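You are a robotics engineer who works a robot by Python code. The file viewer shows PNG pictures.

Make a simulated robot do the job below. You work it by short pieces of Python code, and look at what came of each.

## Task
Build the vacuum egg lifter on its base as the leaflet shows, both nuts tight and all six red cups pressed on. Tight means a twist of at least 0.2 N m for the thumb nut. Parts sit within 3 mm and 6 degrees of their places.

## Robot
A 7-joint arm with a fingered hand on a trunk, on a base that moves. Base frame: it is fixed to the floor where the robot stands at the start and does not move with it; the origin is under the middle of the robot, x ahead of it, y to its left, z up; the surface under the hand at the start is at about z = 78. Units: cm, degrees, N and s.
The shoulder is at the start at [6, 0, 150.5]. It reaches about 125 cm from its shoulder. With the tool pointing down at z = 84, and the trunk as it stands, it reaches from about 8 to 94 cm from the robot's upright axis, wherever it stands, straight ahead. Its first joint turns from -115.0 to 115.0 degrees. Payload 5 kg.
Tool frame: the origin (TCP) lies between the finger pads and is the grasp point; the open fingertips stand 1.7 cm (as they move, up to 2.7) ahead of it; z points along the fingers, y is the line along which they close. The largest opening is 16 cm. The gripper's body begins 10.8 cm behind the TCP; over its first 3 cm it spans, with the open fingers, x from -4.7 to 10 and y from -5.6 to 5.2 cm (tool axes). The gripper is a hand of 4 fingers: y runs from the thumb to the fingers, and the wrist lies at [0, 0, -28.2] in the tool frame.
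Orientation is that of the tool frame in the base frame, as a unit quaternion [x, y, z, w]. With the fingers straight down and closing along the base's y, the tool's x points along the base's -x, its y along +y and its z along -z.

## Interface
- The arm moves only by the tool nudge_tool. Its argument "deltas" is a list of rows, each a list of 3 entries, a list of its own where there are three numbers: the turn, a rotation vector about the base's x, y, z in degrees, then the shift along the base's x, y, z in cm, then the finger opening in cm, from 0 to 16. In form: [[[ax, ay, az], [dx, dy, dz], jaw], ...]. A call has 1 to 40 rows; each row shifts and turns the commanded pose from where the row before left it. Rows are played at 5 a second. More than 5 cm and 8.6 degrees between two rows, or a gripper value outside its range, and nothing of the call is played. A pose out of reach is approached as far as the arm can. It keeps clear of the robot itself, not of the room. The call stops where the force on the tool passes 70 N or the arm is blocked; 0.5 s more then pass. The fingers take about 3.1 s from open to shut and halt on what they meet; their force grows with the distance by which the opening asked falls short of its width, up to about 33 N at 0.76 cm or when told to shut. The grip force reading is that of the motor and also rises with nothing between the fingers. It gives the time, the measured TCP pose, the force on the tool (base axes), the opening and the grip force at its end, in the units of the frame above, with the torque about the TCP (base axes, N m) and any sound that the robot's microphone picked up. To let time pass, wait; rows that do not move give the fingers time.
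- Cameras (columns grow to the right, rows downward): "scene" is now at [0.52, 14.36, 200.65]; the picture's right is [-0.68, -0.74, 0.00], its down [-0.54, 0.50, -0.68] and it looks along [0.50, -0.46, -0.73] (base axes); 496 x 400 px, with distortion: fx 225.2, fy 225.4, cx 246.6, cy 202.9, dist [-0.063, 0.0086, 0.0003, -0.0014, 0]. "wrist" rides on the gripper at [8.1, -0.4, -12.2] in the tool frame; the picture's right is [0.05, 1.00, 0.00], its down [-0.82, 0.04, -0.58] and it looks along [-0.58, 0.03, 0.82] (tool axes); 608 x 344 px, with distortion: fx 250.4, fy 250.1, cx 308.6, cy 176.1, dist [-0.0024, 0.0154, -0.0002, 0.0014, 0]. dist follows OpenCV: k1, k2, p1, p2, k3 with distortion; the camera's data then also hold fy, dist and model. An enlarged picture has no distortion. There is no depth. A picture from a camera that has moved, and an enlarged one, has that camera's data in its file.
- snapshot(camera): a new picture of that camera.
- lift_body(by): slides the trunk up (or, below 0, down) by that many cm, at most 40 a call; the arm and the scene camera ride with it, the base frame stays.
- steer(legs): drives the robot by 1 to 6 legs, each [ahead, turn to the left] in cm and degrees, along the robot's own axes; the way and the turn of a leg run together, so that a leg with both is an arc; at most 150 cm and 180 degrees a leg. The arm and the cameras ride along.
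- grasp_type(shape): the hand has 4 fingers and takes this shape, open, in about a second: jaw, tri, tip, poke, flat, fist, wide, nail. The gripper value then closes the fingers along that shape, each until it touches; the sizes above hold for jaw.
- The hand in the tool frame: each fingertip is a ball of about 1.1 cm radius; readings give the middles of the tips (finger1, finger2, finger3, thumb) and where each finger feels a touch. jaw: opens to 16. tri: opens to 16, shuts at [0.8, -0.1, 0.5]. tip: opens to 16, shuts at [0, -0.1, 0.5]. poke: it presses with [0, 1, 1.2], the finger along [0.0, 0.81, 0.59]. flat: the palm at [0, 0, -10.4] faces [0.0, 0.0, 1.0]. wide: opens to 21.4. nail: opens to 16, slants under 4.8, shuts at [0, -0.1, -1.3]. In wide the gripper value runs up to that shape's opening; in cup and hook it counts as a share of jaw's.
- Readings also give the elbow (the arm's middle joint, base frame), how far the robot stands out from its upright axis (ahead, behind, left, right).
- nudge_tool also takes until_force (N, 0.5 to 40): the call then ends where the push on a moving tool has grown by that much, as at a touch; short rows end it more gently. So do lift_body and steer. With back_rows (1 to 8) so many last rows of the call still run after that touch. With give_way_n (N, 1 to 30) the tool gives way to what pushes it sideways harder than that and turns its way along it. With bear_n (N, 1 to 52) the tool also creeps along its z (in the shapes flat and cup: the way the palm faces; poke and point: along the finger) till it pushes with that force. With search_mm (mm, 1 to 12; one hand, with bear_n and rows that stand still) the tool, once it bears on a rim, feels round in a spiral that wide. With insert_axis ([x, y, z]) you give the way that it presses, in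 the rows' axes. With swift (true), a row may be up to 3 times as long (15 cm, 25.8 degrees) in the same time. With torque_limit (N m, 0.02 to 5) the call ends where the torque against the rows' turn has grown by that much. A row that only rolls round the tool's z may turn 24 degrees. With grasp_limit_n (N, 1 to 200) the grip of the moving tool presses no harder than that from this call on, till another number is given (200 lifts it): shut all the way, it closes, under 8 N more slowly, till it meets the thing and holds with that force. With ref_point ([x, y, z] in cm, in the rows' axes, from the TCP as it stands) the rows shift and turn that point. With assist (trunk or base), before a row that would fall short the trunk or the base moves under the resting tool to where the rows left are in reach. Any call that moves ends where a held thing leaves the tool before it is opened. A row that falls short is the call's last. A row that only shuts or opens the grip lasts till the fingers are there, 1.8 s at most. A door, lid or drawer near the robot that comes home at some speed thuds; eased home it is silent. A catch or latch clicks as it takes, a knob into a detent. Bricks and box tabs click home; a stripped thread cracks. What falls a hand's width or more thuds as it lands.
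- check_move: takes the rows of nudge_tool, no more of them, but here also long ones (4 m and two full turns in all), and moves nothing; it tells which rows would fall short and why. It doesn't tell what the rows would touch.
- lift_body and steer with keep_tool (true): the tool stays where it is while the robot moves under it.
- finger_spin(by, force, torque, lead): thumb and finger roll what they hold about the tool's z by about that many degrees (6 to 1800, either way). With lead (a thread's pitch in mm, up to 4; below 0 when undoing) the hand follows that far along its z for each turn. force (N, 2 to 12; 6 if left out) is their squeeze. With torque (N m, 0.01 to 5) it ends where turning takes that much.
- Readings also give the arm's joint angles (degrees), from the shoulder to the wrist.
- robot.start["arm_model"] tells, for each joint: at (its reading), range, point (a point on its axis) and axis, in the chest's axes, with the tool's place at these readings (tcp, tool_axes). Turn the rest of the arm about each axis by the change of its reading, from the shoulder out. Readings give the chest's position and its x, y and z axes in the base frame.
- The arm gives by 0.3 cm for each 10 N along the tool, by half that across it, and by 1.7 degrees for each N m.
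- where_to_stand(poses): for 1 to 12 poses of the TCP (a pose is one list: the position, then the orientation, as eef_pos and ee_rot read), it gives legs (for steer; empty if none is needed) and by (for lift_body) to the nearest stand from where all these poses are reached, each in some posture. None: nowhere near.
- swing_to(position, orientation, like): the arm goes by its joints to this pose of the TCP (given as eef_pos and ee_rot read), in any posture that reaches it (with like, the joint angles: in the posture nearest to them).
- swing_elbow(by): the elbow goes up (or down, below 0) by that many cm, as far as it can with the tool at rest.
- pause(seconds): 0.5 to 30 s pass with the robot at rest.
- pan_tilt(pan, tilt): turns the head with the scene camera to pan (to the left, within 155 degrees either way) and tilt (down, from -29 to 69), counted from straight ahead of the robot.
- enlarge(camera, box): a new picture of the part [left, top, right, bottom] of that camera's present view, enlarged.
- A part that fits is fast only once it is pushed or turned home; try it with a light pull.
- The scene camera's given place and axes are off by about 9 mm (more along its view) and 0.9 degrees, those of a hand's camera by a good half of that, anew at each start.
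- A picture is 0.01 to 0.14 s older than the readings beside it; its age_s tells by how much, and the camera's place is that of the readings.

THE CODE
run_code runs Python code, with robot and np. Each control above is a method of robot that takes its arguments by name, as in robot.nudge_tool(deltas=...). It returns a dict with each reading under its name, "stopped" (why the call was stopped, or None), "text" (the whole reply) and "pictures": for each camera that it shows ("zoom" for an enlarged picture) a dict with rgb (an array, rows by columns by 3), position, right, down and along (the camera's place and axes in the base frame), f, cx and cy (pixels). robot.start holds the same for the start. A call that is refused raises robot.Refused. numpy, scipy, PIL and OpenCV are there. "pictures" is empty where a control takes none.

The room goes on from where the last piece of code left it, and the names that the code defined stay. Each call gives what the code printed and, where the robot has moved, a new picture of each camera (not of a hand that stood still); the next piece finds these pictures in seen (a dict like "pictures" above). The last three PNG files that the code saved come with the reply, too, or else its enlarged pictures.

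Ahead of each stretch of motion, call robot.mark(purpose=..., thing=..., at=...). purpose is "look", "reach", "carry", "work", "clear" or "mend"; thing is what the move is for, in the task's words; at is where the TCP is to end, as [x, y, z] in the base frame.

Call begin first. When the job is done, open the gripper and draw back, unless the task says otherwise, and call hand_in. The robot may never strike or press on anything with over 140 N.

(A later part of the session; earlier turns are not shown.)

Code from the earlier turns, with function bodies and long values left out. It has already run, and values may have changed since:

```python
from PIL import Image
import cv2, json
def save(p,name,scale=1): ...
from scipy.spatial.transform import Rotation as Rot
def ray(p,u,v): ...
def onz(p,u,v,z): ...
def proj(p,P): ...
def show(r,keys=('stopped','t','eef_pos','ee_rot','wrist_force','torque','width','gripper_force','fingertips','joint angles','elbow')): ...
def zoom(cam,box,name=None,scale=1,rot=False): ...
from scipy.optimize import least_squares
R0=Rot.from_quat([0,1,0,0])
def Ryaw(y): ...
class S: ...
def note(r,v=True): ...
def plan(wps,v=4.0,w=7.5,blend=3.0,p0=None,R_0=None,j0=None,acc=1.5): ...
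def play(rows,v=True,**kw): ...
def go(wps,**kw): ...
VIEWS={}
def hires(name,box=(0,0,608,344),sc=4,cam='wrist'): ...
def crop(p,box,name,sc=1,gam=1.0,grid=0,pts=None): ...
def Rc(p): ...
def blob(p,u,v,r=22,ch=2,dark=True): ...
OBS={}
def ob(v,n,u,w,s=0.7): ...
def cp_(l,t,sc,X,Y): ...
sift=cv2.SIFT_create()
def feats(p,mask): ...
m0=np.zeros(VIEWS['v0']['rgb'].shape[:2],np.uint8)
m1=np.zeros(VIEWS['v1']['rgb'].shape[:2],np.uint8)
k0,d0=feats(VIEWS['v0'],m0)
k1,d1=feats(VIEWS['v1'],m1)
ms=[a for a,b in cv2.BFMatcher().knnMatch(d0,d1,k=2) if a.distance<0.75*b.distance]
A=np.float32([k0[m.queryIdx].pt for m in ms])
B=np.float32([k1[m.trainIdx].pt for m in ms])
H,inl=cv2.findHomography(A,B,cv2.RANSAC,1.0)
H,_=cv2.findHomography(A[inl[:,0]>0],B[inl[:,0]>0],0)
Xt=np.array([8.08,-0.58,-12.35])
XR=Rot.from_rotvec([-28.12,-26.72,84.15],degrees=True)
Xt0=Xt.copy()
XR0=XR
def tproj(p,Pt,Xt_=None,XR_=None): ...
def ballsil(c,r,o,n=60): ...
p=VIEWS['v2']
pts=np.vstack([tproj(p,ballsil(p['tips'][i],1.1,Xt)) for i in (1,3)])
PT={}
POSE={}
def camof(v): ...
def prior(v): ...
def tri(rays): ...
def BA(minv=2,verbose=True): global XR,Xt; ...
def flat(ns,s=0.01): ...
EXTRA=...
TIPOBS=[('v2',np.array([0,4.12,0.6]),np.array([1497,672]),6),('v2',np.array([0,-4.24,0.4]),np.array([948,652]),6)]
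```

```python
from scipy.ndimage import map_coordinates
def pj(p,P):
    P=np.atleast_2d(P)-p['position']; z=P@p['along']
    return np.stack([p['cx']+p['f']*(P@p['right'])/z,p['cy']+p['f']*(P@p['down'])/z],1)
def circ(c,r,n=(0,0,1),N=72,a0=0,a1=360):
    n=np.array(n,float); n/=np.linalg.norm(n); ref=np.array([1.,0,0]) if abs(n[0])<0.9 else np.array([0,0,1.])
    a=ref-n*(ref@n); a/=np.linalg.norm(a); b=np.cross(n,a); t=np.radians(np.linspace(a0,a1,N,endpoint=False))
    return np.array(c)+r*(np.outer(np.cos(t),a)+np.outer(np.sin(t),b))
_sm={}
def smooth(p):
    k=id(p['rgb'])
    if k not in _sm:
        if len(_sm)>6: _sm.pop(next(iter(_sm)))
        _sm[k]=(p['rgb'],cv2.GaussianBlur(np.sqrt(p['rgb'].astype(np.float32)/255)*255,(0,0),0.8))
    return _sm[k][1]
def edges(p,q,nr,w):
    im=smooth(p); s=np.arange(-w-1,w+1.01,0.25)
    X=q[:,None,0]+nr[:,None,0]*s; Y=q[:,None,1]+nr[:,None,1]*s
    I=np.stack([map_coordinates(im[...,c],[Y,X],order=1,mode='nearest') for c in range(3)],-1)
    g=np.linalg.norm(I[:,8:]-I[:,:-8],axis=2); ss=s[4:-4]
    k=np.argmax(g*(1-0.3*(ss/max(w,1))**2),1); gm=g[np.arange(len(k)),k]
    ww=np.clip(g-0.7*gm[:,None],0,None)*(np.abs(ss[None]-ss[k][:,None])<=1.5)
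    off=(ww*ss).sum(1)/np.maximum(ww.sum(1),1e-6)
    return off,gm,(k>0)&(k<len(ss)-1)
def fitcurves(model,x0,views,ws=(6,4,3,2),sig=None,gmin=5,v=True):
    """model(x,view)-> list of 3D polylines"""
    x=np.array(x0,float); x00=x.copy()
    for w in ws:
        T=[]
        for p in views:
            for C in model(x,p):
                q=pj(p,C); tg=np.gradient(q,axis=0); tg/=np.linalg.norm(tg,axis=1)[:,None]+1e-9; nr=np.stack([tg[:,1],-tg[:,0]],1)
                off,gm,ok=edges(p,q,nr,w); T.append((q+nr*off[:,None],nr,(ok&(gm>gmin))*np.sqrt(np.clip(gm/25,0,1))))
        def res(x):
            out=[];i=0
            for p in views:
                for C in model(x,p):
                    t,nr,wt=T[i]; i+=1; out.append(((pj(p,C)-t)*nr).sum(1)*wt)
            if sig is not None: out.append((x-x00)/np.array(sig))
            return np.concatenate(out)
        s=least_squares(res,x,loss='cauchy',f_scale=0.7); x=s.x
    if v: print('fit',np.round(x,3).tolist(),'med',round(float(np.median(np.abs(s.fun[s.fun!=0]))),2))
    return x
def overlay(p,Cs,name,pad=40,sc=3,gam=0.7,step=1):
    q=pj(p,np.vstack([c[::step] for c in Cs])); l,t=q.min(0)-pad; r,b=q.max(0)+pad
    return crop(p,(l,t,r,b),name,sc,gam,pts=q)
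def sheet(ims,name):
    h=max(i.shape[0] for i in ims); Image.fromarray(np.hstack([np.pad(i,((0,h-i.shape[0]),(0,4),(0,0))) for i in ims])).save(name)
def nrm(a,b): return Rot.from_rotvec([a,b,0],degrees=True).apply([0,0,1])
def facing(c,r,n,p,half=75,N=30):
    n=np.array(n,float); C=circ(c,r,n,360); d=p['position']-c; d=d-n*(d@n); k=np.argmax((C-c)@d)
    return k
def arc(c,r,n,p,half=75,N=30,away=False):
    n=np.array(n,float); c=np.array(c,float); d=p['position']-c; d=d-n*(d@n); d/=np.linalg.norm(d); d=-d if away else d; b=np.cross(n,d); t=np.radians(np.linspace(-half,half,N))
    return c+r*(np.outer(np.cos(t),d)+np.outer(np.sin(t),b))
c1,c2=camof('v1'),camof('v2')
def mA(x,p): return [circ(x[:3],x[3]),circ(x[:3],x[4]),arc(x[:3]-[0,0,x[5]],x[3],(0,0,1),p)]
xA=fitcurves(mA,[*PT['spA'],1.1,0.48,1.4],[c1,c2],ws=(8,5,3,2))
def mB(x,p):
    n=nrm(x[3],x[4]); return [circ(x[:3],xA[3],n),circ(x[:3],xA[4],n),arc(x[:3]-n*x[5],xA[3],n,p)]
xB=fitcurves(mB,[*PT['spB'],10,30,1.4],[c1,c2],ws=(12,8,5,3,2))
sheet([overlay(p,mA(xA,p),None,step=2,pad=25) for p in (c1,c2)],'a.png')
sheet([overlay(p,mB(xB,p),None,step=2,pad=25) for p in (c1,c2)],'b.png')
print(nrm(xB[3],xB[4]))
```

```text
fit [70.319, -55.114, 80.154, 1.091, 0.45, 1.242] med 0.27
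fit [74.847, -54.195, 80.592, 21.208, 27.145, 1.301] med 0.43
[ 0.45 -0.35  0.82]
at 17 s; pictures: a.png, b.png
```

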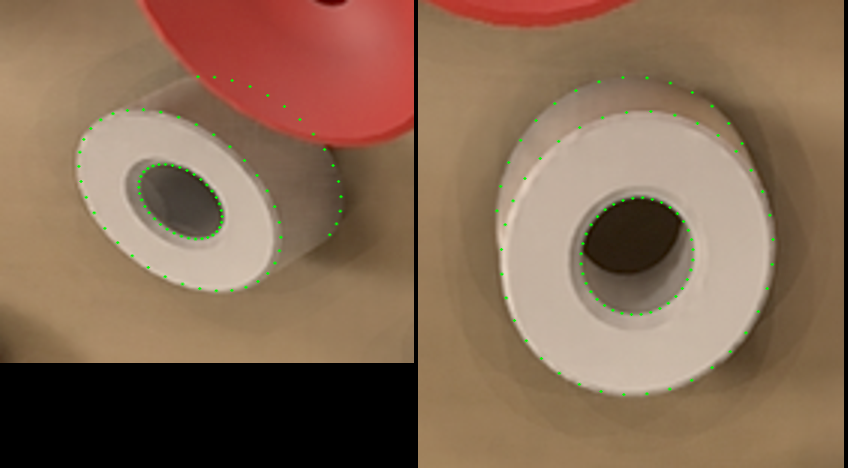

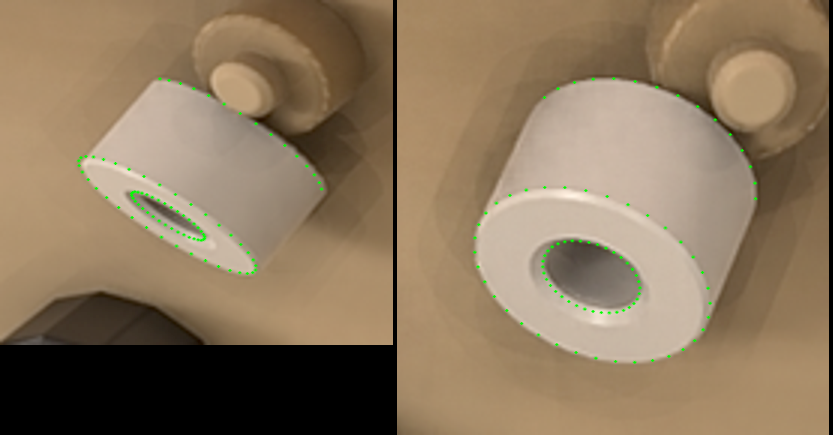

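```python
CUP={}
for n,(a,b) in dict(F3=((75,295),(997,103)),F2=((325,315),(1279,138)),F1=((507,335),(1548,174))).items():
    if n=='F3': a=(130,295)
    P=tri([(c1['position'],ray(c1,*a)),(c2['position'],ray(c2,*b))])
    x=fitcurves(lambda x,p:[circ(x[:3],x[3])],[*P,1.8],[c1,c2],ws=(12,8,5,3,2)); CUP[n]=x
sheet([overlay(p,[circ(CUP[n][:3],CUP[n][3]) for n in CUP],None,sc=1,pad=25) for p in (c1,c2)],'a.png')
# studs
def lines(c,r,p,z0,z1,n=(0,0,1),N=14):
    n=np.array(n,float); d=np.array(c)-p['position']; d=d-n*(d@n); L=np.linalg.norm(d); d/=L; b=np.cross(n,d); k=r/L
    return [np.array(c)+r*(s*np.sqrt(1-k*k)*b-k*d)+np.outer(np.linspace(z0,z1,N),n) for s in (1,-1)]
def mS(x,p): return lines(x[:3],x[3],p,-6.0,-2.3)
xs=fitcurves(lambda x,p:mS([x[0],x[1],88.72,x[2]],p),[*PT['stR'][:2],0.4],[c1,c2],ws=(5,3,2))
STR=np.array([xs[0],xs[1],88.72])
print('stL',onz(c1,*OBS[('v1','stL')][:2],88.72),'barNL',onz(c1,*OBS[('v1','barNL')][:2],82.23))
print('boss dist',np.linalg.norm(PT['bossL']-PT['bossR']))
def mN(x,p): return [circ(x[:3],x[3]),circ(x[:3],x[4]),circ(x[:3]-[0,0,x[5]],x[6]),arc(x[:3]-[0,0,x[7]],x[6],(0,0,1),p),arc(x[:3]-[0,0,x[5]],x[3],(0,0,1),p)]
xN=fitcurves(mN,[*PT['nutA'],0.8,0.45,0.8,1.25,2.1],[c1,c2],ws=(4,3,2),gmin=3)
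sheet([overlay(p,mN(xN,p),None,step=2,pad=25,gam=0.5,sc=4) for p in (c1,c2)],'b.png')
```

```text
fit [66.225, -61.822, 83.151, 1.587] med 0.15
fit [66.541, -56.358, 83.118, 1.59] med 0.15
fit [66.855, -50.873, 83.1, 1.592] med 0.21
fit [65.986, -39.813, 0.395] med 0.07
stL [ 66.98 -22.24  88.72] barNL [ 64.92 -20.48  82.23]
boss dist 17.599913955145347
fit [78.205, -56.81, 80.928, 0.796, 0.428, 0.792, 1.268, 2.047] med 0.39
at 17 s; pictures: a.png, b.png
```

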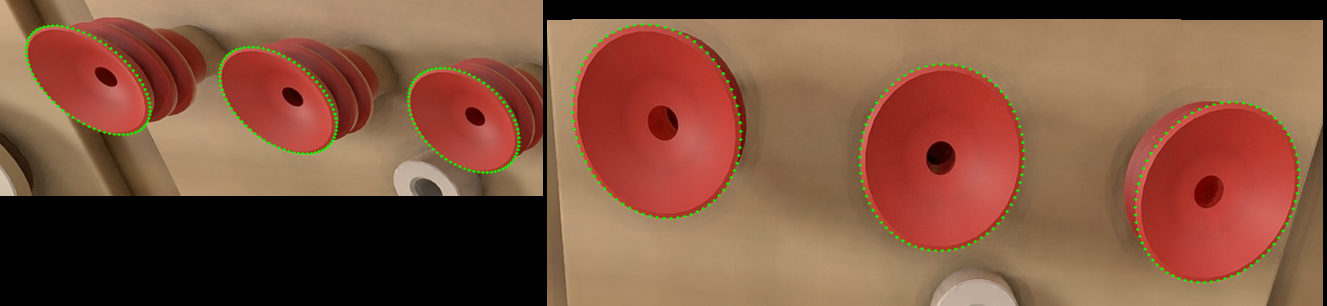

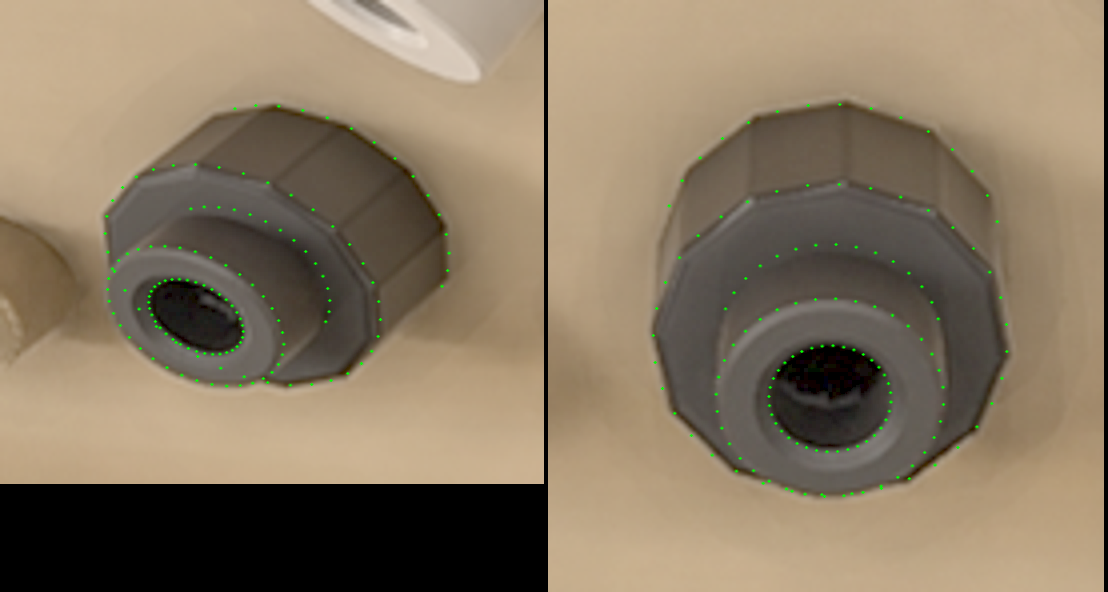

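```python
def tray(p,u,v): 
    d=XR.apply([(u-p['cx'])/p['f'],(v-p['cy'])/p['f'],1]); return d/np.linalg.norm(d)
def tback(p,u,v,x):
    d=tray(p,u,v); return Xt+d*(x-Xt[0])/d[0]
for nm,vw,uv in [('thD','v2',(833,664)),('thM','v2',(490,868)),('f2D','v2',(1670,697)),('f2M','v2',(1905,925)),('thD','v1',(755,660)),('thM','v1',(428,885)),('f1D','v2',(2280,572)),('f1M','v2',(2290,745))]:
    print(nm,vw,[tback(VIEWS[vw],*uv,x+(3 if 'f1' in nm else 0)) for x in (1.1,1.4,1.7)])
# scene camera pose from known points
s2=VIEWS['s2']
crop(s2,(0,0,870,480),'a.png',1.7,grid=50,pts=pj(s2,np.array(list(PT.values()))))
zf=hires('s2b',(280,140,400,225),6,'scene'); crop(zf,(0,0,720,510),'b.png',2,grid=50)
```

```text
thD v2 [array([ 1.1 , -5.1 , -1.63]), array([ 1.4 , -4.9 , -2.07]), array([ 1.7 , -4.71, -2.51])]
thM v2 [array([ 1.1 , -7.16, -5.35]), array([ 1.4 , -6.88, -5.63]), array([ 1.7 , -6.6 , -5.91])]
f2D v2 [array([ 1.1 ,  5.7 , -1.55]), array([ 1.4 ,  5.45, -1.99]), array([ 1.7 ,  5.2 , -2.43])]
f2M v2 [array([ 1.1 ,  6.69, -5.41]), array([ 1.4,  6.4, -5.7]), array([ 1.7 ,  6.11, -5.98])]
thD v1 [array([ 1.1 , -6.08, -1.62]), array([ 1.4 , -5.84, -2.06]), array([ 1.7 , -5.61, -2.5 ])]
thM v1 [array([ 1.1 , -7.58, -5.59]), array([ 1.4 , -7.29, -5.86]), array([ 1.7 , -6.99, -6.14])]
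f1D v2 [array([ 4.1 , 10.43, -3.24]), array([ 4.4 ,  9.67, -3.87]), array([ 4.7,  8.9, -4.5])]
f1M v2 [array([ 4.1 ,  7.86, -6.25]), array([ 4.4 ,  7.28, -6.67]), array([ 4.7 ,  6.69, -7.09])]
at 17 s; pictures: a.png, b.png
```

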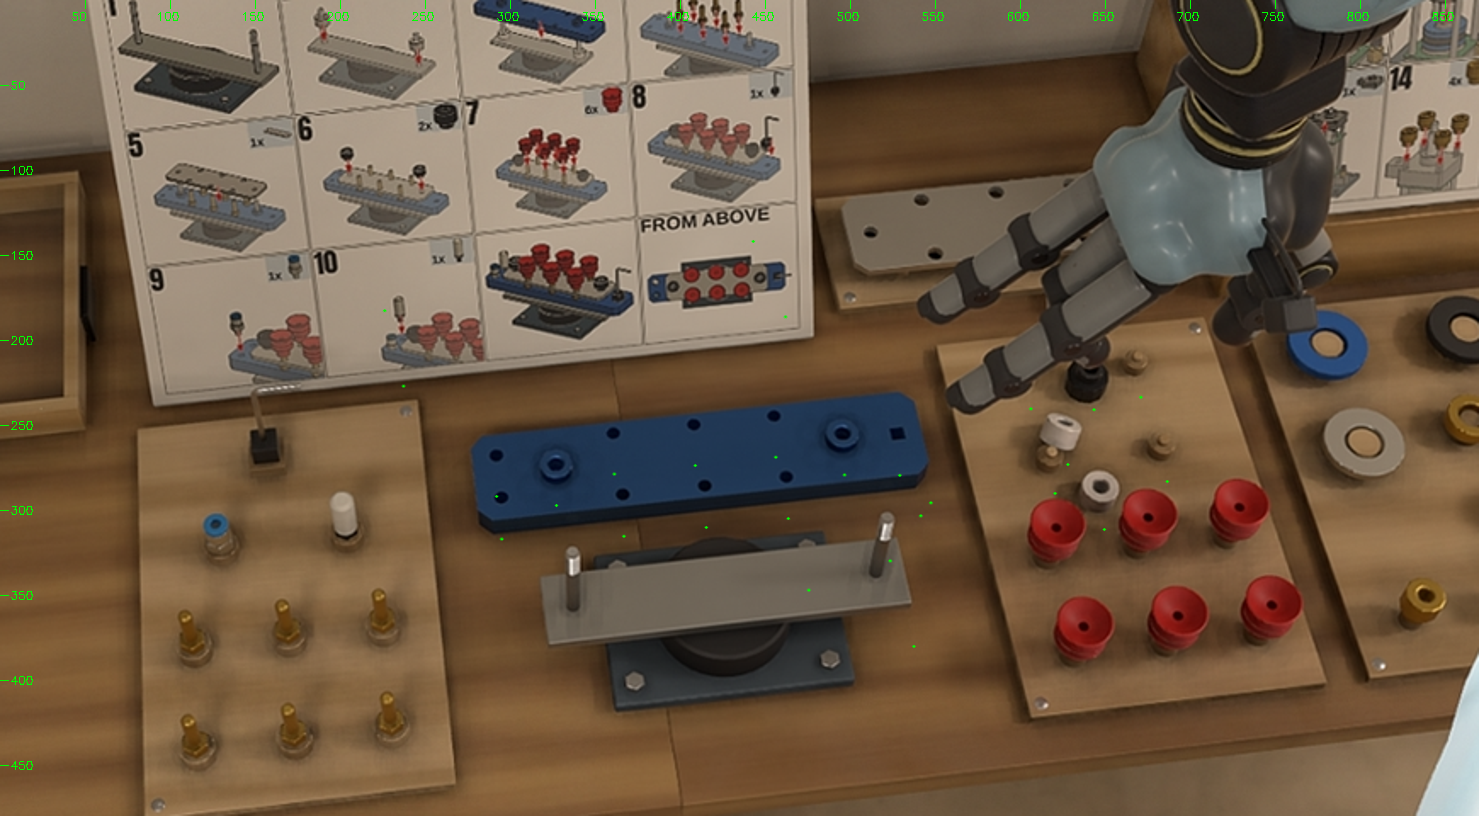

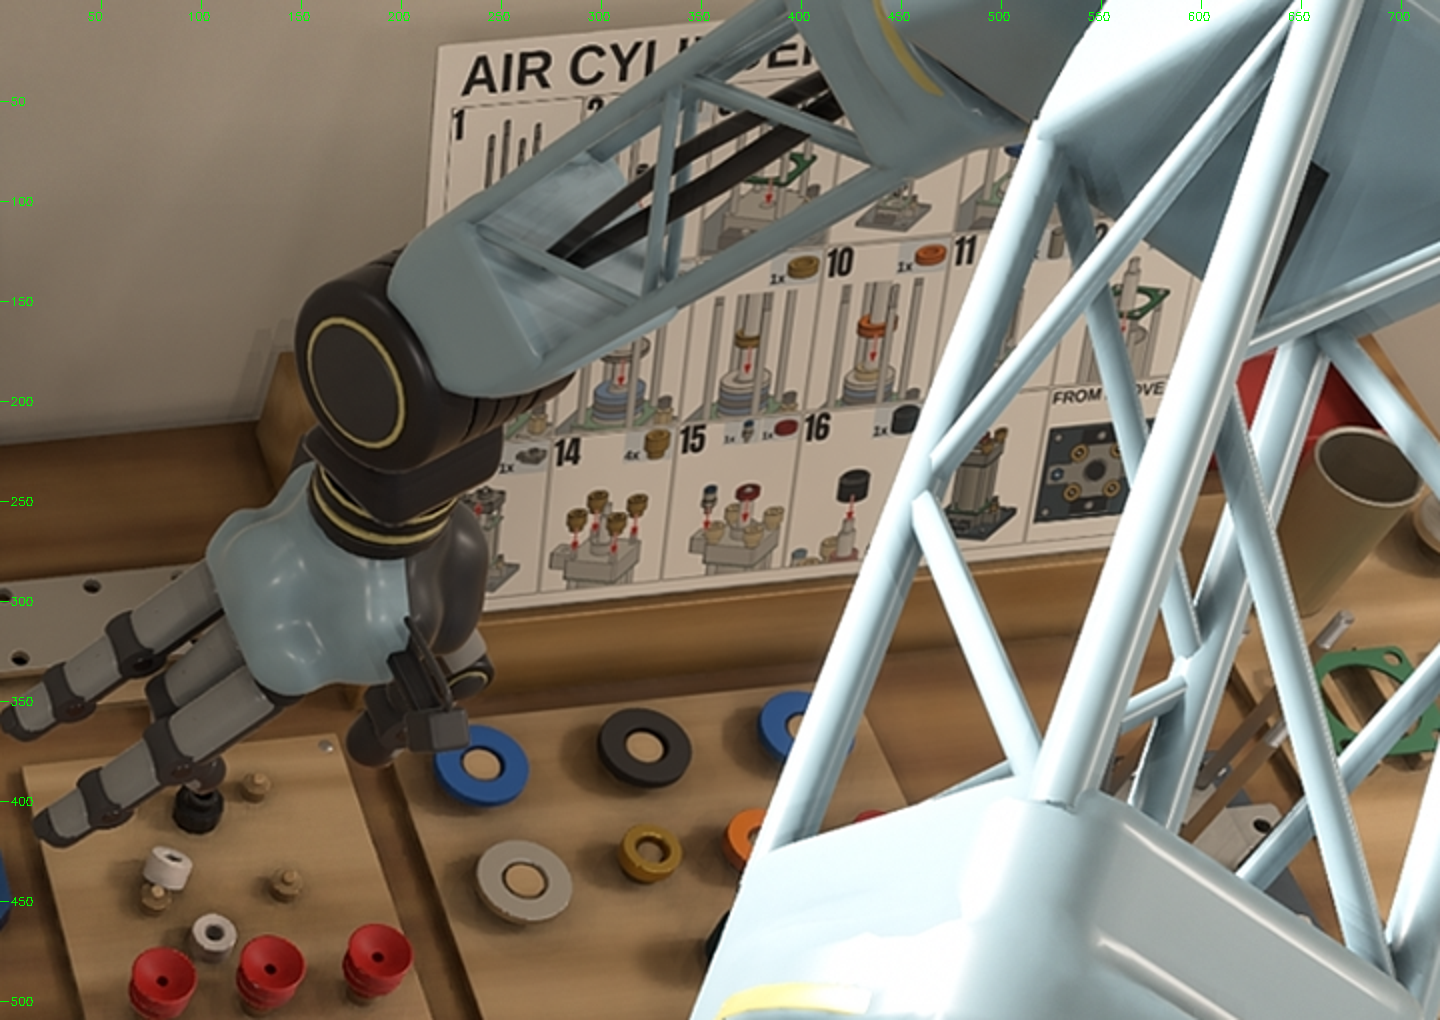

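```python
PT['stL']=onz(c1,*OBS[('v1','stL')][:2],88.72); PT['stR']=STR
for n in ('boltFL','boltNR','boltNL'): PT[n]=onz(c1,*OBS[('v1',n)][:2],79.35)
so=dict(mF0=(496,455),mN0=(501,497),mF1=(613,433),mF2=(694,424),mF3=(773,415),mN1=(623,494),mN2=(705,485),mN3=(786,477),mSq=(897,434))
so={n:blob(s2,*cp_(0,0,1.7,*q),r=8,ch=1) for n,q in so.items()}
for n,q in dict(stL=(573,552),stR=(887,517),boltNL=(635,681),boltNR=(830,659),bossL=(556,465),bossR=(842,434)).items(): so[n]=cp_(0,0,1.7,*q)
for n,q in dict(spA=(383,614),pegS2=(479,540),pegN2=(437,415),pegS1=(309,561)).items(): so[n]=cp_(500,50,2.6,*q)
def fitscene(p,so):
    P=np.array([PT[n] for n in so]); q=np.array([so[n] for n in so]); Rr=Rc(p)
    def mk(x):
        M=(Rr*Rot.from_rotvec(x[3:],degrees=True)).as_matrix(); d=dict(p); d.update(position=p['position']+x[:3],right=M[:,0],down=M[:,1],along=M[:,2]); return d
    s=least_squares(lambda x:np.r_[((pj(mk(x),P)-q)/0.5).ravel(),x[:3]/0.9,x[3:]/0.9],np.zeros(6),loss='soft_l1')
    print(s.x,np.abs(s.fun[:-6]*0.5).max()); return mk(s.x)
cs=fitscene(s2,so)
SC={k:cs[k].copy() for k in ('position','right','down','along')}
def scn(p): d=dict(p); d.update(SC); return d
def so_(X,Y,z): return onz(cs,*cp_(0,0,1.7,X,Y),z)
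for n,a in dict(rb1=(937,346,78.8),rb2=(1203,318,78.8),rb3=(1325,683,78.8),rb4=(1030,714,78.8),lb1=(138,430,78.8),lb2=(418,401,78.8),lb3=(455,780,78.8),lfL=(157,405,78),lfR=(813,337,78),edge=(681,778,78),edge2=(1300,725,78),
    pb1=(814,197,78.8),pb2=(839,306,78.8),cN1=(1083,623,83.1),cN2=(1178,612,83.1),cN3=(1272,602,83.1),ringW=(1364,442,80),ringB=(1327,344,80)).items(): print(n,so_(*a))
zf2=scn(zf)
print('box',onz(c2,870,762,78),onz(c2,935,1075,78),onz(c2,860,1205,85),onz(c2,815,930,85))
for z in (100,105,110): print('aircyl top-left',onz(zf2,219,23,z))
print('aircyl bottom',onz(zf2,250,305,83),onz(zf2,250,305,85))
for z in (100,103,106): print('egg top-right',onz(cs,*cp_(0,0,1.7,803,0),z))
print('leaflet',[PT['lf%d'%i] for i in range(4)])
# fingertips seen by the scene camera
tp=POSE['v2'][0]+POSE['v2'][1].apply(np.array(VIEWS['v2']['tips']))
crop(s2,(500,100,800,280),'a.png',4,pts=pj(cs,np.vstack([ballsil(t,1.1,cs['position'],24) for t in tp])))
```

```text
[-0.9   0.24  0.16 -0.72  0.06  0.14] 0.6230860328447534
rb1 [ 82.82 -48.59  78.8 ]
rb2 [ 81.85 -65.92  78.8 ]
rb3 [ 56.07 -64.39  78.8 ]
rb4 [ 57.26 -47.06  78.8 ]
lb1 [85.66  1.8  78.8 ]
lb2 [ 84.65 -15.58  78.8 ]
lb3 [ 59.19 -14.05  78.8 ]
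lfL [87.82  0.58 78.  ]
lfR [ 85.43 -41.2   78.  ]
edge [ 57.35 -26.69  78.  ]
edge2 [ 54.14 -62.37  78.  ]
pb1 [ 95.84 -43.73  78.8 ]
pb2 [ 86.95 -43.22  78.8 ]
cN1 [ 60.32 -50.37  83.1 ]
cN2 [ 60.02 -55.89  83.1 ]
cN3 [ 59.67 -61.36  83.1 ]
ringW [ 70.52 -72.02  80.  ]
ringB [ 77.8 -72.4  80. ]
box [ 86.86 -68.95  78.  ] [105.29 -68.91  78.  ] [103.45 -69.92  85.  ] [ 87.6  -68.65  85.  ]
aircyl top-left [111.13 -76.91 100.  ]
aircyl top-left [105.9  -73.64 105.  ]
aircyl top-left [100.67 -70.37 110.  ]
aircyl bottom [ 85.43 -75.54  83.  ] [ 84.08 -74.44  85.  ]
egg top-right [ 94.46 -40.89 100.  ]
egg top-right [ 91.82 -40.01 103.  ]
egg top-right [ 89.19 -39.13 106.  ]
leaflet [array([ 87.46, -39.38,  82.33]), array([ 90.23, -37.64,  86.96]), array([ 87.76, -15.16,  80.5 ]), array([ 90.43, -14.64,  85.03])]
at 17 s; pictures: a.png
```

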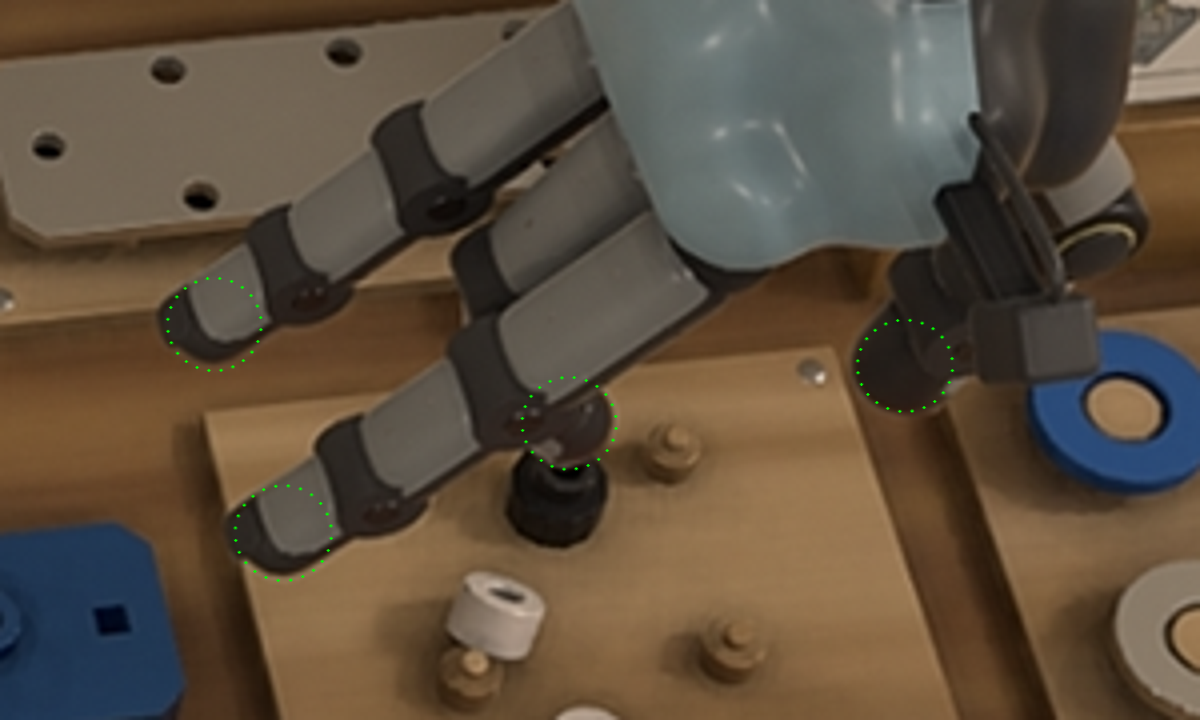

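```python
KY=-3.27; RK=Rot.from_euler('z',KY,degrees=True); EX=RK.apply([1,0,0]); EY=RK.apply([0,1,0]); EZ=np.array([0,0,1.])
C0=(PT['stL']+PT['stR'])/2; C0[2]=0
ENV={}
def addbox(n,c,h,R=RK): ENV[n]=('b',np.array(c,float),np.array(h,float),R)
def addcyl(n,xy,r,z0,z1): ENV[n]=('c',np.array([xy[0],xy[1],(z0+z1)/2]),r,(z1-z0)/2)
def kbox(n,xy,hx,hy,z0,z1): addbox(n,[xy[0],xy[1],(z0+z1)/2],[hx,hy,(z1-z0)/2])
kbox('table',(81,-31),25,110,74,78); kbox('wall',(116,-31),10,200,0,250)
kbox('rboard',(69.5,-56.5),12.9,8.7,78,78.8); kbox('lboard',(72.4,-6.1),12.8,8.7,78,78.8); kbox('pboard',(90.7,-55),4.6,11.5,78,78.8)
kbox('aboard',(69,-82),12.9,14,78,80.1)
kbox('basep',C0,5,7,78,79.3); addcyl('ped',C0,3.6,78,81.5); kbox('bar',C0,2.2,10.5,81.4,82.23)
addcyl('stL',PT['stL'],0.4,82,88.75); addcyl('stR',PT['stR'],0.4,82,88.75)
MC=(PT['bossL']+PT['bossR'])/2; kbox('mani',MC,2.9,13.8,78,79.8); addcyl('bossL',PT['bossL'],1,79,80.6); addcyl('bossR',PT['bossR'],1,79,80.6)
for n in CUP: addcyl('cup'+n,CUP[n],1.6,79,83.12)
for n,q in dict(N1=(60.35,-50.45),N2=(60.05,-55.95),N3=(59.73,-61.45)).items(): addcyl('cup'+n,q,1.6,79,83.12)
for n in ('pegS1','pegS2','pegN1','pegN2'): addcyl(n,PT[n],0.8,78.8,79.65); addcyl(n+'p',PT[n],0.36,78.8,80.2)
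addcyl('nutA',xN,1.3,78.8,80.2); addcyl('nutAb',xN,0.8,78.8,81); addcyl('spA',xA,1.1,78.8,80.2); addcyl('spB',(74.55,-53.95),1.3,78.8,81.1)
kbox('nutB',(84.3,-58),1.3,1.1,78,80.6); kbox('plate',(90.7,-55),3,10.5,78.8,81)
kbox('abox',(95.5,-88),10.5,19,78,85)
RL=RK*Rot.from_euler('y',30,degrees=True)
addbox('leaflet',np.array([86.6,-20.3,78])+RL.apply([0.2,0,15]),[0.3,21,15],RL); addbox('aleaflet',np.array([84.5,-91,84])+RL.apply([0.2,0,15]),[0.3,21,15],RL)
def sdf(P,o):
    if o[0]=='b':
        q=np.abs(o[3].inv().apply(P-o[1]))-o[2]
    else:
        d=P-o[1]; q=np.stack([np.hypot(d[:,0],d[:,1])-o[2],np.abs(d[:,2])-o[3]],1)
    return np.linalg.norm(np.maximum(q,0),axis=1)+np.minimum(q.max(1),0)
def hand(w,shape='tip'):
    y=w/2+1.1; parts={}
    def chain(n,pts): 
        pts=np.array(pts,float); parts[n]=np.vstack([np.linspace(pts[i],pts[i+1],6) for i in range(len(pts)-1)])
    k=min(w/6,1.0)
    def fin(x): return [(x,y,0.6,1.05),(x,y+1.9-0.5*k,-1.6-0.2*k,1.3),(x,5.0+0.24*w,-5.5,1.45),(x,3.8,-11,1.6)]
    chain('f2',fin(0)); chain('th',[(0,-y-0.1,0.4,1.2),(0,-y-1.5+0.7*k,-1.9,1.45),(0,-5.3-0.27*w,-5.6,1.7),(0,-3.6,-11,1.9)])
    for n,x in (('f1',3),('f3',-3)):
        chain(n,fin(x) if shape=='jaw' or (shape=='tri' and n=='f1') else [(x,12.35,-1.35,1.1),(x,10.3,-3.4,1.3),(x,7.7,-6.4,1.45),(x,3.8,-11,1.6)])
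    parts['palm']=np.array([(x,yy,z,2.2) for x in (-2.8,0,2.8) for yy in (-3.5,0,3.5) for z in (-12.6,-15)])
    parts['cam']=np.array([(8.8,-0.4,-12.9,1.9),(6.5,-0.4,-13.5,1.7)])
    parts['wrist']=np.array([(0,0,-19,4),(0,0,-23,5),(0,0,-28.2,6.5)])
    return parts
def clear(p,R,w,shape='tip',skip=(),top=4,v=True):
    out=[]
    for hn,A in hand(w,shape).items():
        P=np.array(p)+R.apply(A[:,:3])
        for n,o in ENV.items():
            if n in skip: continue
            out.append((round(float((sdf(P,o)-A[:,3]).min()),2),hn,n))
    out.sort()
    if v: print(out[:top])
    return out
for yaw in (0,-8,-12,-16,-20,-25,-160,-170,-183):
    print(yaw,end=' '); clear([70.31,-55.11,80.6],Ryaw(yaw),3.6,skip=('spA','rboard'))
```

```text
0 [(0.07, 'f1', 'bar'), (0.57, 'f2', 'cupF1'), (0.95, 'f2', 'table'), (1.0, 'th', 'table')]
-8 [(0.18, 'f1', 'bar'), (0.81, 'f2', 'pegS1'), (0.89, 'th', 'cupF3'), (0.95, 'f2', 'table')]
-12 [(0.61, 'f2', 'pegS1'), (0.64, 'th', 'cupF3'), (0.77, 'th', 'cupF2'), (0.92, 'f1', 'bar')]
-16 [(0.41, 'f2', 'pegS1'), (0.44, 'th', 'cupF3'), (0.57, 'th', 'cupF2'), (0.81, 'f2', 'pegS1p')]
-20 [(0.22, 'f2', 'pegS1'), (0.27, 'th', 'cupF3'), (0.35, 'th', 'cupF2'), (0.58, 'f2', 'pegS1p')]
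-25 [(-0.02, 'f2', 'pegS1'), (0.06, 'th', 'cupF2'), (0.13, 'th', 'cupF3'), (0.31, 'f2', 'pegS1p')]
-160 [(-1.14, 'th', 'cupF1'), (0.58, 'f2', 'pegS2p'), (0.59, 'f2', 'pegS2'), (0.79, 'f3', 'aboard')]
-170 [(-0.41, 'th', 'cupF1'), (0.76, 'f3', 'aboard'), (0.83, 'f2', 'pegS2'), (0.92, 'f2', 'pegS2p')]
-183 [(0.6, 'th', 'cupF1'), (0.68, 'f3', 'cupF3'), (0.83, 'f3', 'aboard'), (0.84, 'f1', 'aboard')]
at 17 s; pictures: none, as the robot has not moved
```

```python
PIN=np.array([0,-0.1,0.5])
def tcp_for(P,R,off=PIN): return np.array(P)-R.apply(off)
RA=Ryaw(-11); gA=tcp_for([xA[0],xA[1],80.0],RA)
robot.mark(purpose='reach',thing='spacer',at=gA.tolist())
r=go([(gA+[0.1,0,7],RA,3.7),(gA+[0,0,3.0],None,3.7)],v=3); print(r['fingertips'])
p=hires('v3')
POSE['v3']=prior('v3'); c3=camof('v3')
tp=POSE['v3'][0]+POSE['v3'][1].apply(np.array(p['tips']))
crop(p,(700,200,1800,1000),'a.png',1.3,gam=0.7,grid=50,pts=np.vstack([pj(c3,np.vstack([ballsil(tp[i],1.1,c3['position'],40) for i in (1,3)])),pj(c3,circ(xA[:3],1.1)),pj(c3,np.array(list(PT.values())))]))
```

```text
t 18.4 stop None p [ 70.23 -54.99  83.5 ] cmd [ 70.34 -55.02  83.5 ] rot err [ 0.25  0.21 -0.25] F [0.4, 0.2, 0.0] T [0.01, -0.02, -0.02] w 3.59 g 0.1
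    ["joints allow a turn about the tool's z of: [330.0, -130.0]"]
[[3.03, 12.17, -1.15], [-0.04, 2.7, 0.62], [-2.96, 12.23, -1.21], [0.0, -2.92, 0.29]]
at 18 s; pictures: scene, wrist, a.png
```

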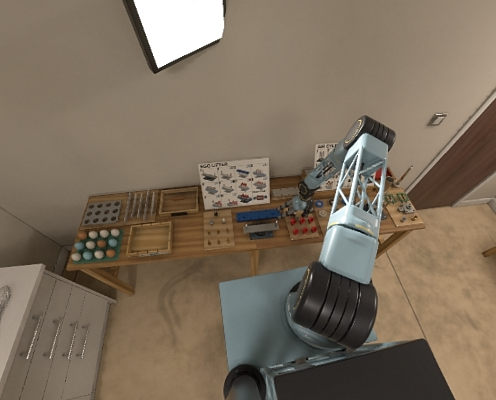

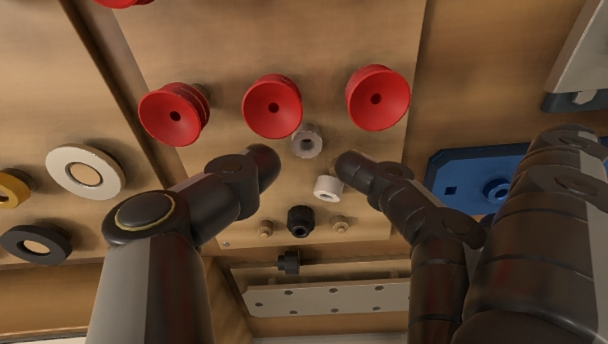

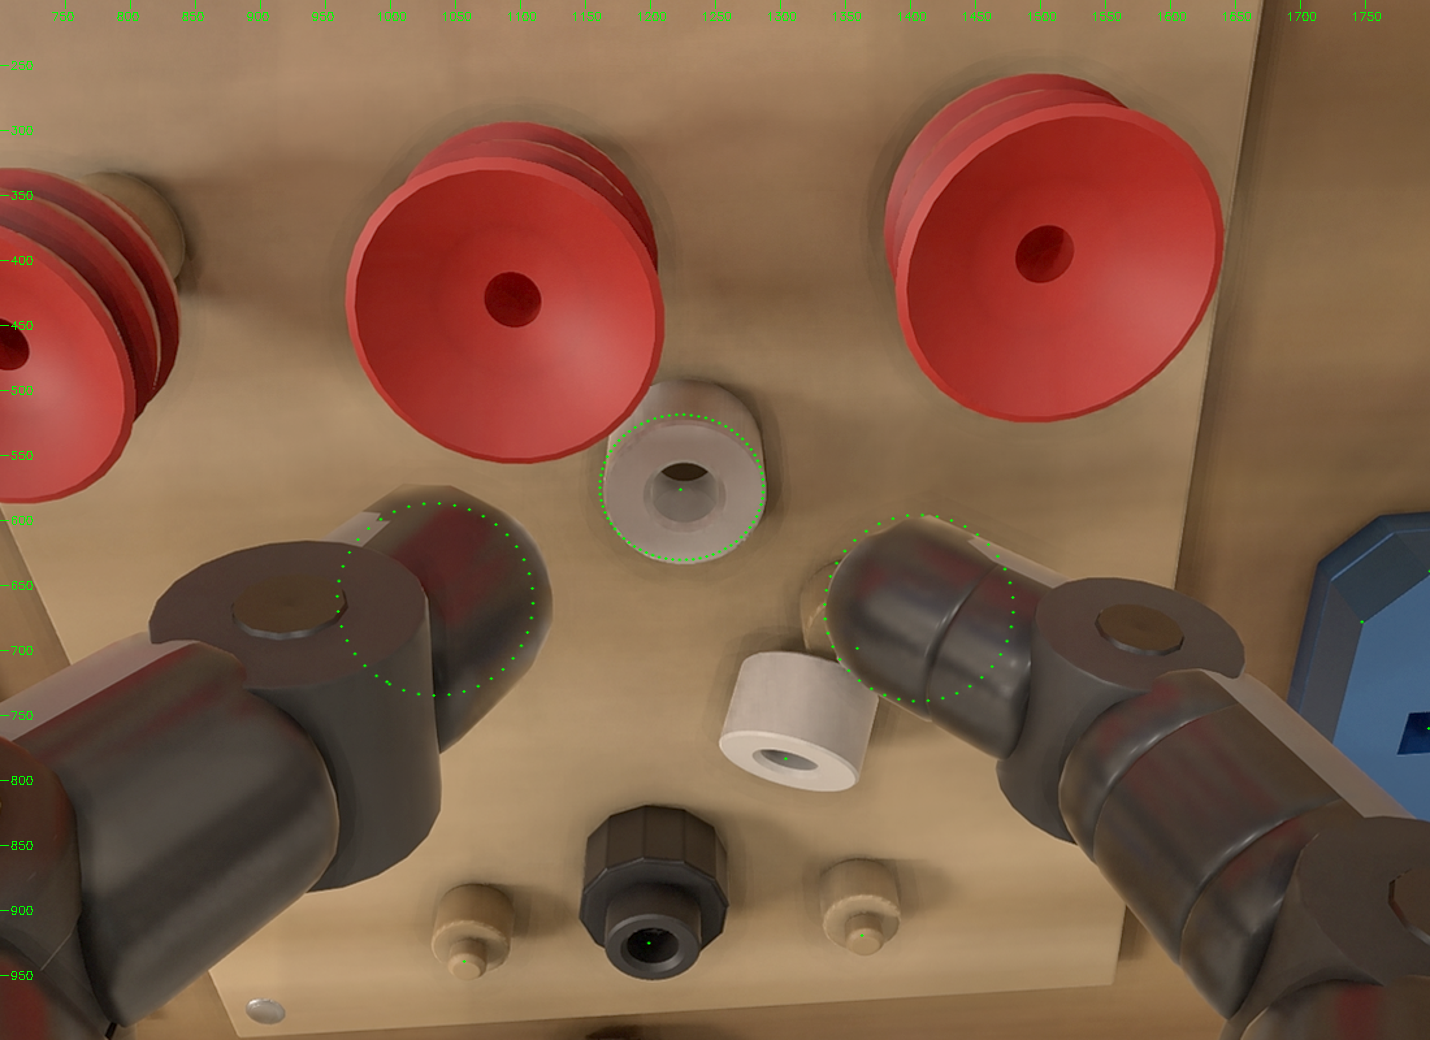

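```python
def obs_circle(v,name,c,r,n=(0,0,1),ws=(8,5,3,2),s=0.5,a0=0,a1=360,gmin=4):
    p=camof(v); n=np.array(n,float)
    cc=lambda x: np.array(c)+x[0]*p['right']+x[1]*p['down']
    x=fitcurves(lambda x,p:[circ(cc(x),x[2],n,a0=a0,a1=a1)],[0,0,r],[p],ws=ws,sig=[1,1,0.01],v=False,gmin=gmin)
    ob(v,name,*pj(p,cc(x))[0],s); return x
for n in CUP:
    for v in ('v1','v2','v3'): obs_circle(v,'cup'+n,CUP[n][:3],1.59)
for n,q in dict(pegN2=(466,966),pegN1=(865,941),spA=(684,495),spB=(787,761),nutA=(652,946),mcNR2=(1364,624)).items(): ob('v3',n,*cp_(700,200,1.3,*q),0.8)
ob('v3','mSq',*blob(VIEWS['v3'],1800,762,r=40,ch=1),0.6)
EXTRA.append(flat(['cupF1','cupF2','cupF3'],0.01))
names=BA()
for n in ('spA','spB','stR','bossL','cupF2'): print(n,PT[n])
print(POSE['v3'][0],(POSE['v3'][1]*RA.inv()).as_rotvec(degrees=True))
```

```text
Xt [  8.35  -0.43 -12.22] +- [0.12 0.07 0.17] dR [-0.49  0.21 -0.14] +- [0.16 0.1  0.11] cost 17.38619078677069
v0 [ 0.07  0.02 -0.03 -0.01 -0.03 -0.01] rms 0.3 []
v1 [-0.04 -0.04  0.03  0.02 -0.06  0.04] rms 0.47 [('cupF1', np.float64(1.6))]
v2 [ 0.03  0.04 -0.   -0.03  0.01  0.  ] rms 0.45 []
v3 [-0.03 -0.01 -0.01  0.03  0.07 -0.04] rms 0.45 []
spA [ 70.33 -55.1   80.2 ]
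spB [ 74.89 -54.18  80.56]
stR [ 66.01 -39.8   88.72]
bossL [ 77.57 -23.06  80.53]
cupF2 [ 66.58 -56.35  83.11]
[ 70.26 -55.01  83.45] [ 0.26  0.24 -0.25]
at 18 s; pictures: none, as the robot has not moved
```

```python
def play(rows,v=True,**kw):
    r=robot.nudge_tool(deltas=rows,**kw)
    for a,d,j in rows:
        S.cp=S.cp+np.array(d); S.cR=Rot.from_rotvec(a,degrees=True)*S.cR; S.jaw=j
    if r['stopped'] or any(k in kw for k in ('bear_n','give_way_n')):
        S.cp=np.array(r['eef_pos'],float)
        if 'torque_limit' in kw or 'give_way_n' in kw: S.cR=Rot.from_quat(r['ee_rot'])
    note(r,v)
    return r
def row(d=(0,0,0),j=None,a=(0,0,0)): return [list(map(float,a)),list(map(float,d)),float(S.jaw if j is None else j)]
r=play([row((0.05,0,-1.0)),row((0.04,0,-1.0)),row((0,0,-0.5)),row((0,0,-0.25))]+[row((0,0,-0.1))]*6,until_force=2.5)
print(r['text'])
```

```text
t 21.0 stop stopped in row 8: the force on the tool changed by as much as was asked; the commanded pose now lies on the row's line, as far along as the tool got p [ 70.51 -55.    80.66] cmd [ 70.51 -55.    80.66] rot err [ 0.14  0.22 -0.25] F [0.0, 0.0, 1.5] T [-0.1, -0.03, -0.02] w 3.69 g 0.1
    ['touch: [-, -, -, [-0.27, -3.34, 1.96]]', "joints allow a turn about the tool's z of: [330.0, -120.0]", "stopped in row 8: the force on the tool changed by as much as was asked; the commanded pose now lies on the row's line, as far along as the tool got"]
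t: 21.0
eef_pos: [70.51, -55.0, 80.66]
ee_rot: [0.098, 0.995, 0.001, -0.002]
wrist_force: [0.0, 0.0, 1.5]
torque: [-0.1, -0.03, -0.02]
width: 3.69
gripper_force: 0.1
shape: tip
fingertips: [[3.05, 12.24, -1.36], [0.02, 2.86, 0.58], [-3.06, 12.25, -1.27], [-0.01, -3.09, 0.38]]
touch: [-, -, -, [-0.27, -3.34, 1.96]]
joint angles: [34.6, 83.9, 15.7, 86.0, -56.8, 18.7, -56.4]
elbow: [53.79, -58.43, 151.9]
joints allow a turn about the tool's z of: [330.0, -120.0]
trunk travel left (down, up): [-86.2, 12.8]
robot x, y, heading: [5.5, -30.69, -0.3]
stands out: [71.5, 31.0, 35.0, 36.0]
chest position: [5.68, -30.74, 150.56]
chest axes: [[1.0, -0.0025, 0.0], [0.0025, 1.0, 0.0], [0.0, 0.0, 1.0]]
head pan, tilt: [-10.1, 55.1]
stopped in row 8: the force on the tool changed by as much as was asked; the commanded pose now lies on the row's line, as far along as the tool got
at 21 s; pictures: scene, wrist
```

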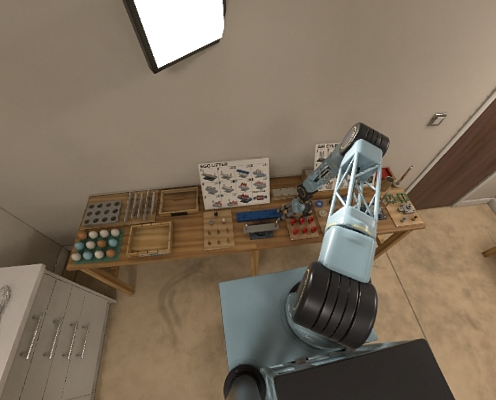

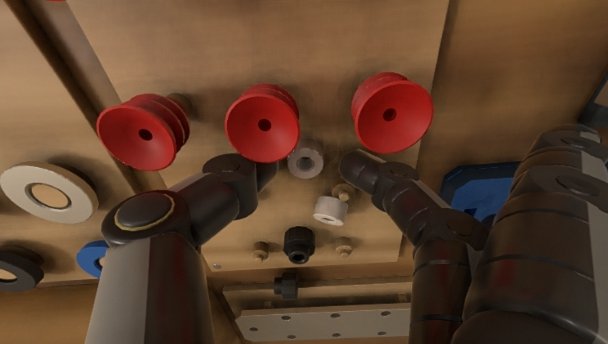

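```python
def tips(r): print('tips',r['fingertips'][1],r['fingertips'][3],'touch',r.get('touch'))
r=play([row((-0.06,0,0.02),j=2.9),row(j=0)],grasp_limit_n=6); tips(r)
p=hires('g1',(230,110,380,230),6)
crop(p,(0,0,900,720),'a.png',1.3,gam=0.6)
```

```text
t 22.3 stop None p [ 70.51 -55.02  80.62] cmd [ 70.45 -55.    80.68] rot err [ 0.14  0.22 -0.25] F [-0.3, 0.1, 0.0] T [-0.02, 0.01, 0.01] w 2.3 g 6.0
    ['touch: [-, [-0.01, 0.87, 0.49], -, [0.08, -1.43, 0.64]]', "joints allow a turn about the tool's z of: [330.0, -120.0]"]
tips [-0.06, 1.76, 0.51] [0.03, -2.3, 0.29] touch [None, [-0.01, 0.87, 0.49], None, [0.08, -1.43, 0.64]]
at 22 s; pictures: scene, wrist, a.png
```

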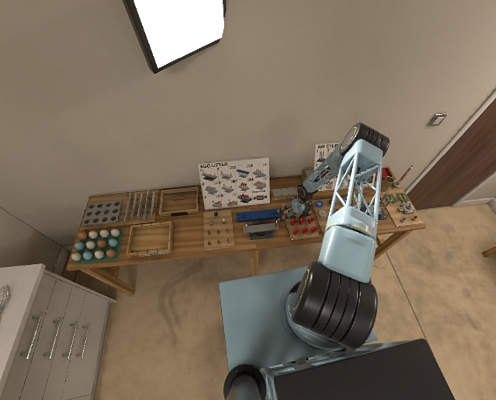

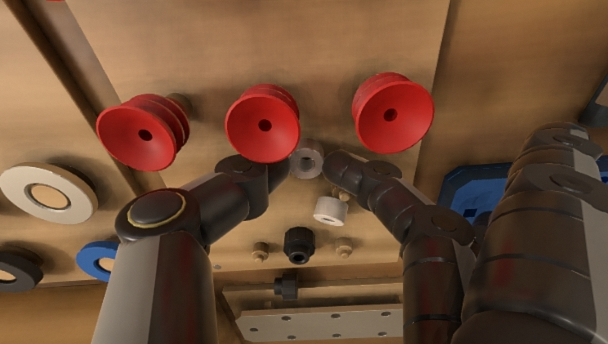

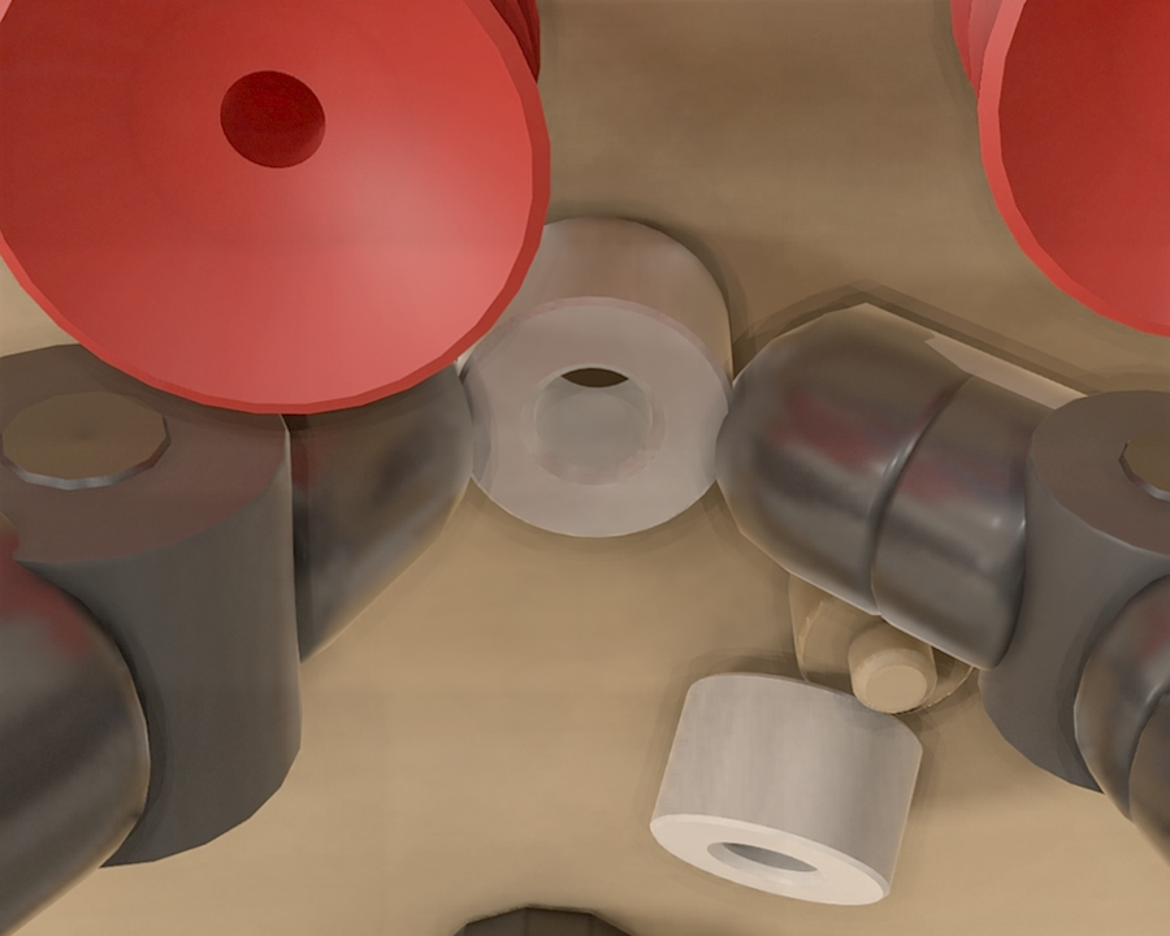

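```python
print(S.last['fingertips'])
off=RA.inv().apply(np.array([70.33,-55.1,80.2])-np.array([70.45,-55.0,80.64])); print(off)
tgt=np.array([*PT['stR'][:2],88.75+0.8+1.4])-RA.apply(off)
robot.mark(purpose='carry',thing='spacer',at=(tgt-[0,0,7.3]).tolist())
r=go([(S.cp+[0,0,6],None,0),(tgt+[1,-4,1.2],None,0),(tgt,None,0)],v=3,acc=0.8); tips(r)
p=hires('v4')
crop(p,(0,0,2432,1376),'a.png',0.6,grid=100)
crop(p,(1000,450,1500,850),'b.png',2.5,gam=0.6,grid=50)
```

```text
[[2.94, 11.88, -0.91], [-0.06, 1.76, 0.51], [-3.09, 11.86, -0.92], [0.03, -2.3, 0.29]]
[ 0.1  -0.12  0.44]
t 25.1 stop None p [ 66.19 -39.68  91.4 ] cmd [ 66.13 -39.7   91.39] rot err [ 0.14  0.22 -0.25] F [-0.9, -0.2, 0.4] T [0.0, -0.03, -0.02] w 1.82 g 6.3
    ['touch: [-, [0.06, 0.87, 0.62], -, [0.16, -1.14, 0.55]]', "joints allow a turn about the tool's z of: [330.0, -150.0]"]
tips [0.01, 1.78, 0.62] [-0.01, -2.23, 0.41] touch [None, [0.06, 0.87, 0.62], None, [0.16, -1.14, 0.55]]
at 25 s; pictures: scene, wrist, a.png, b.png
```

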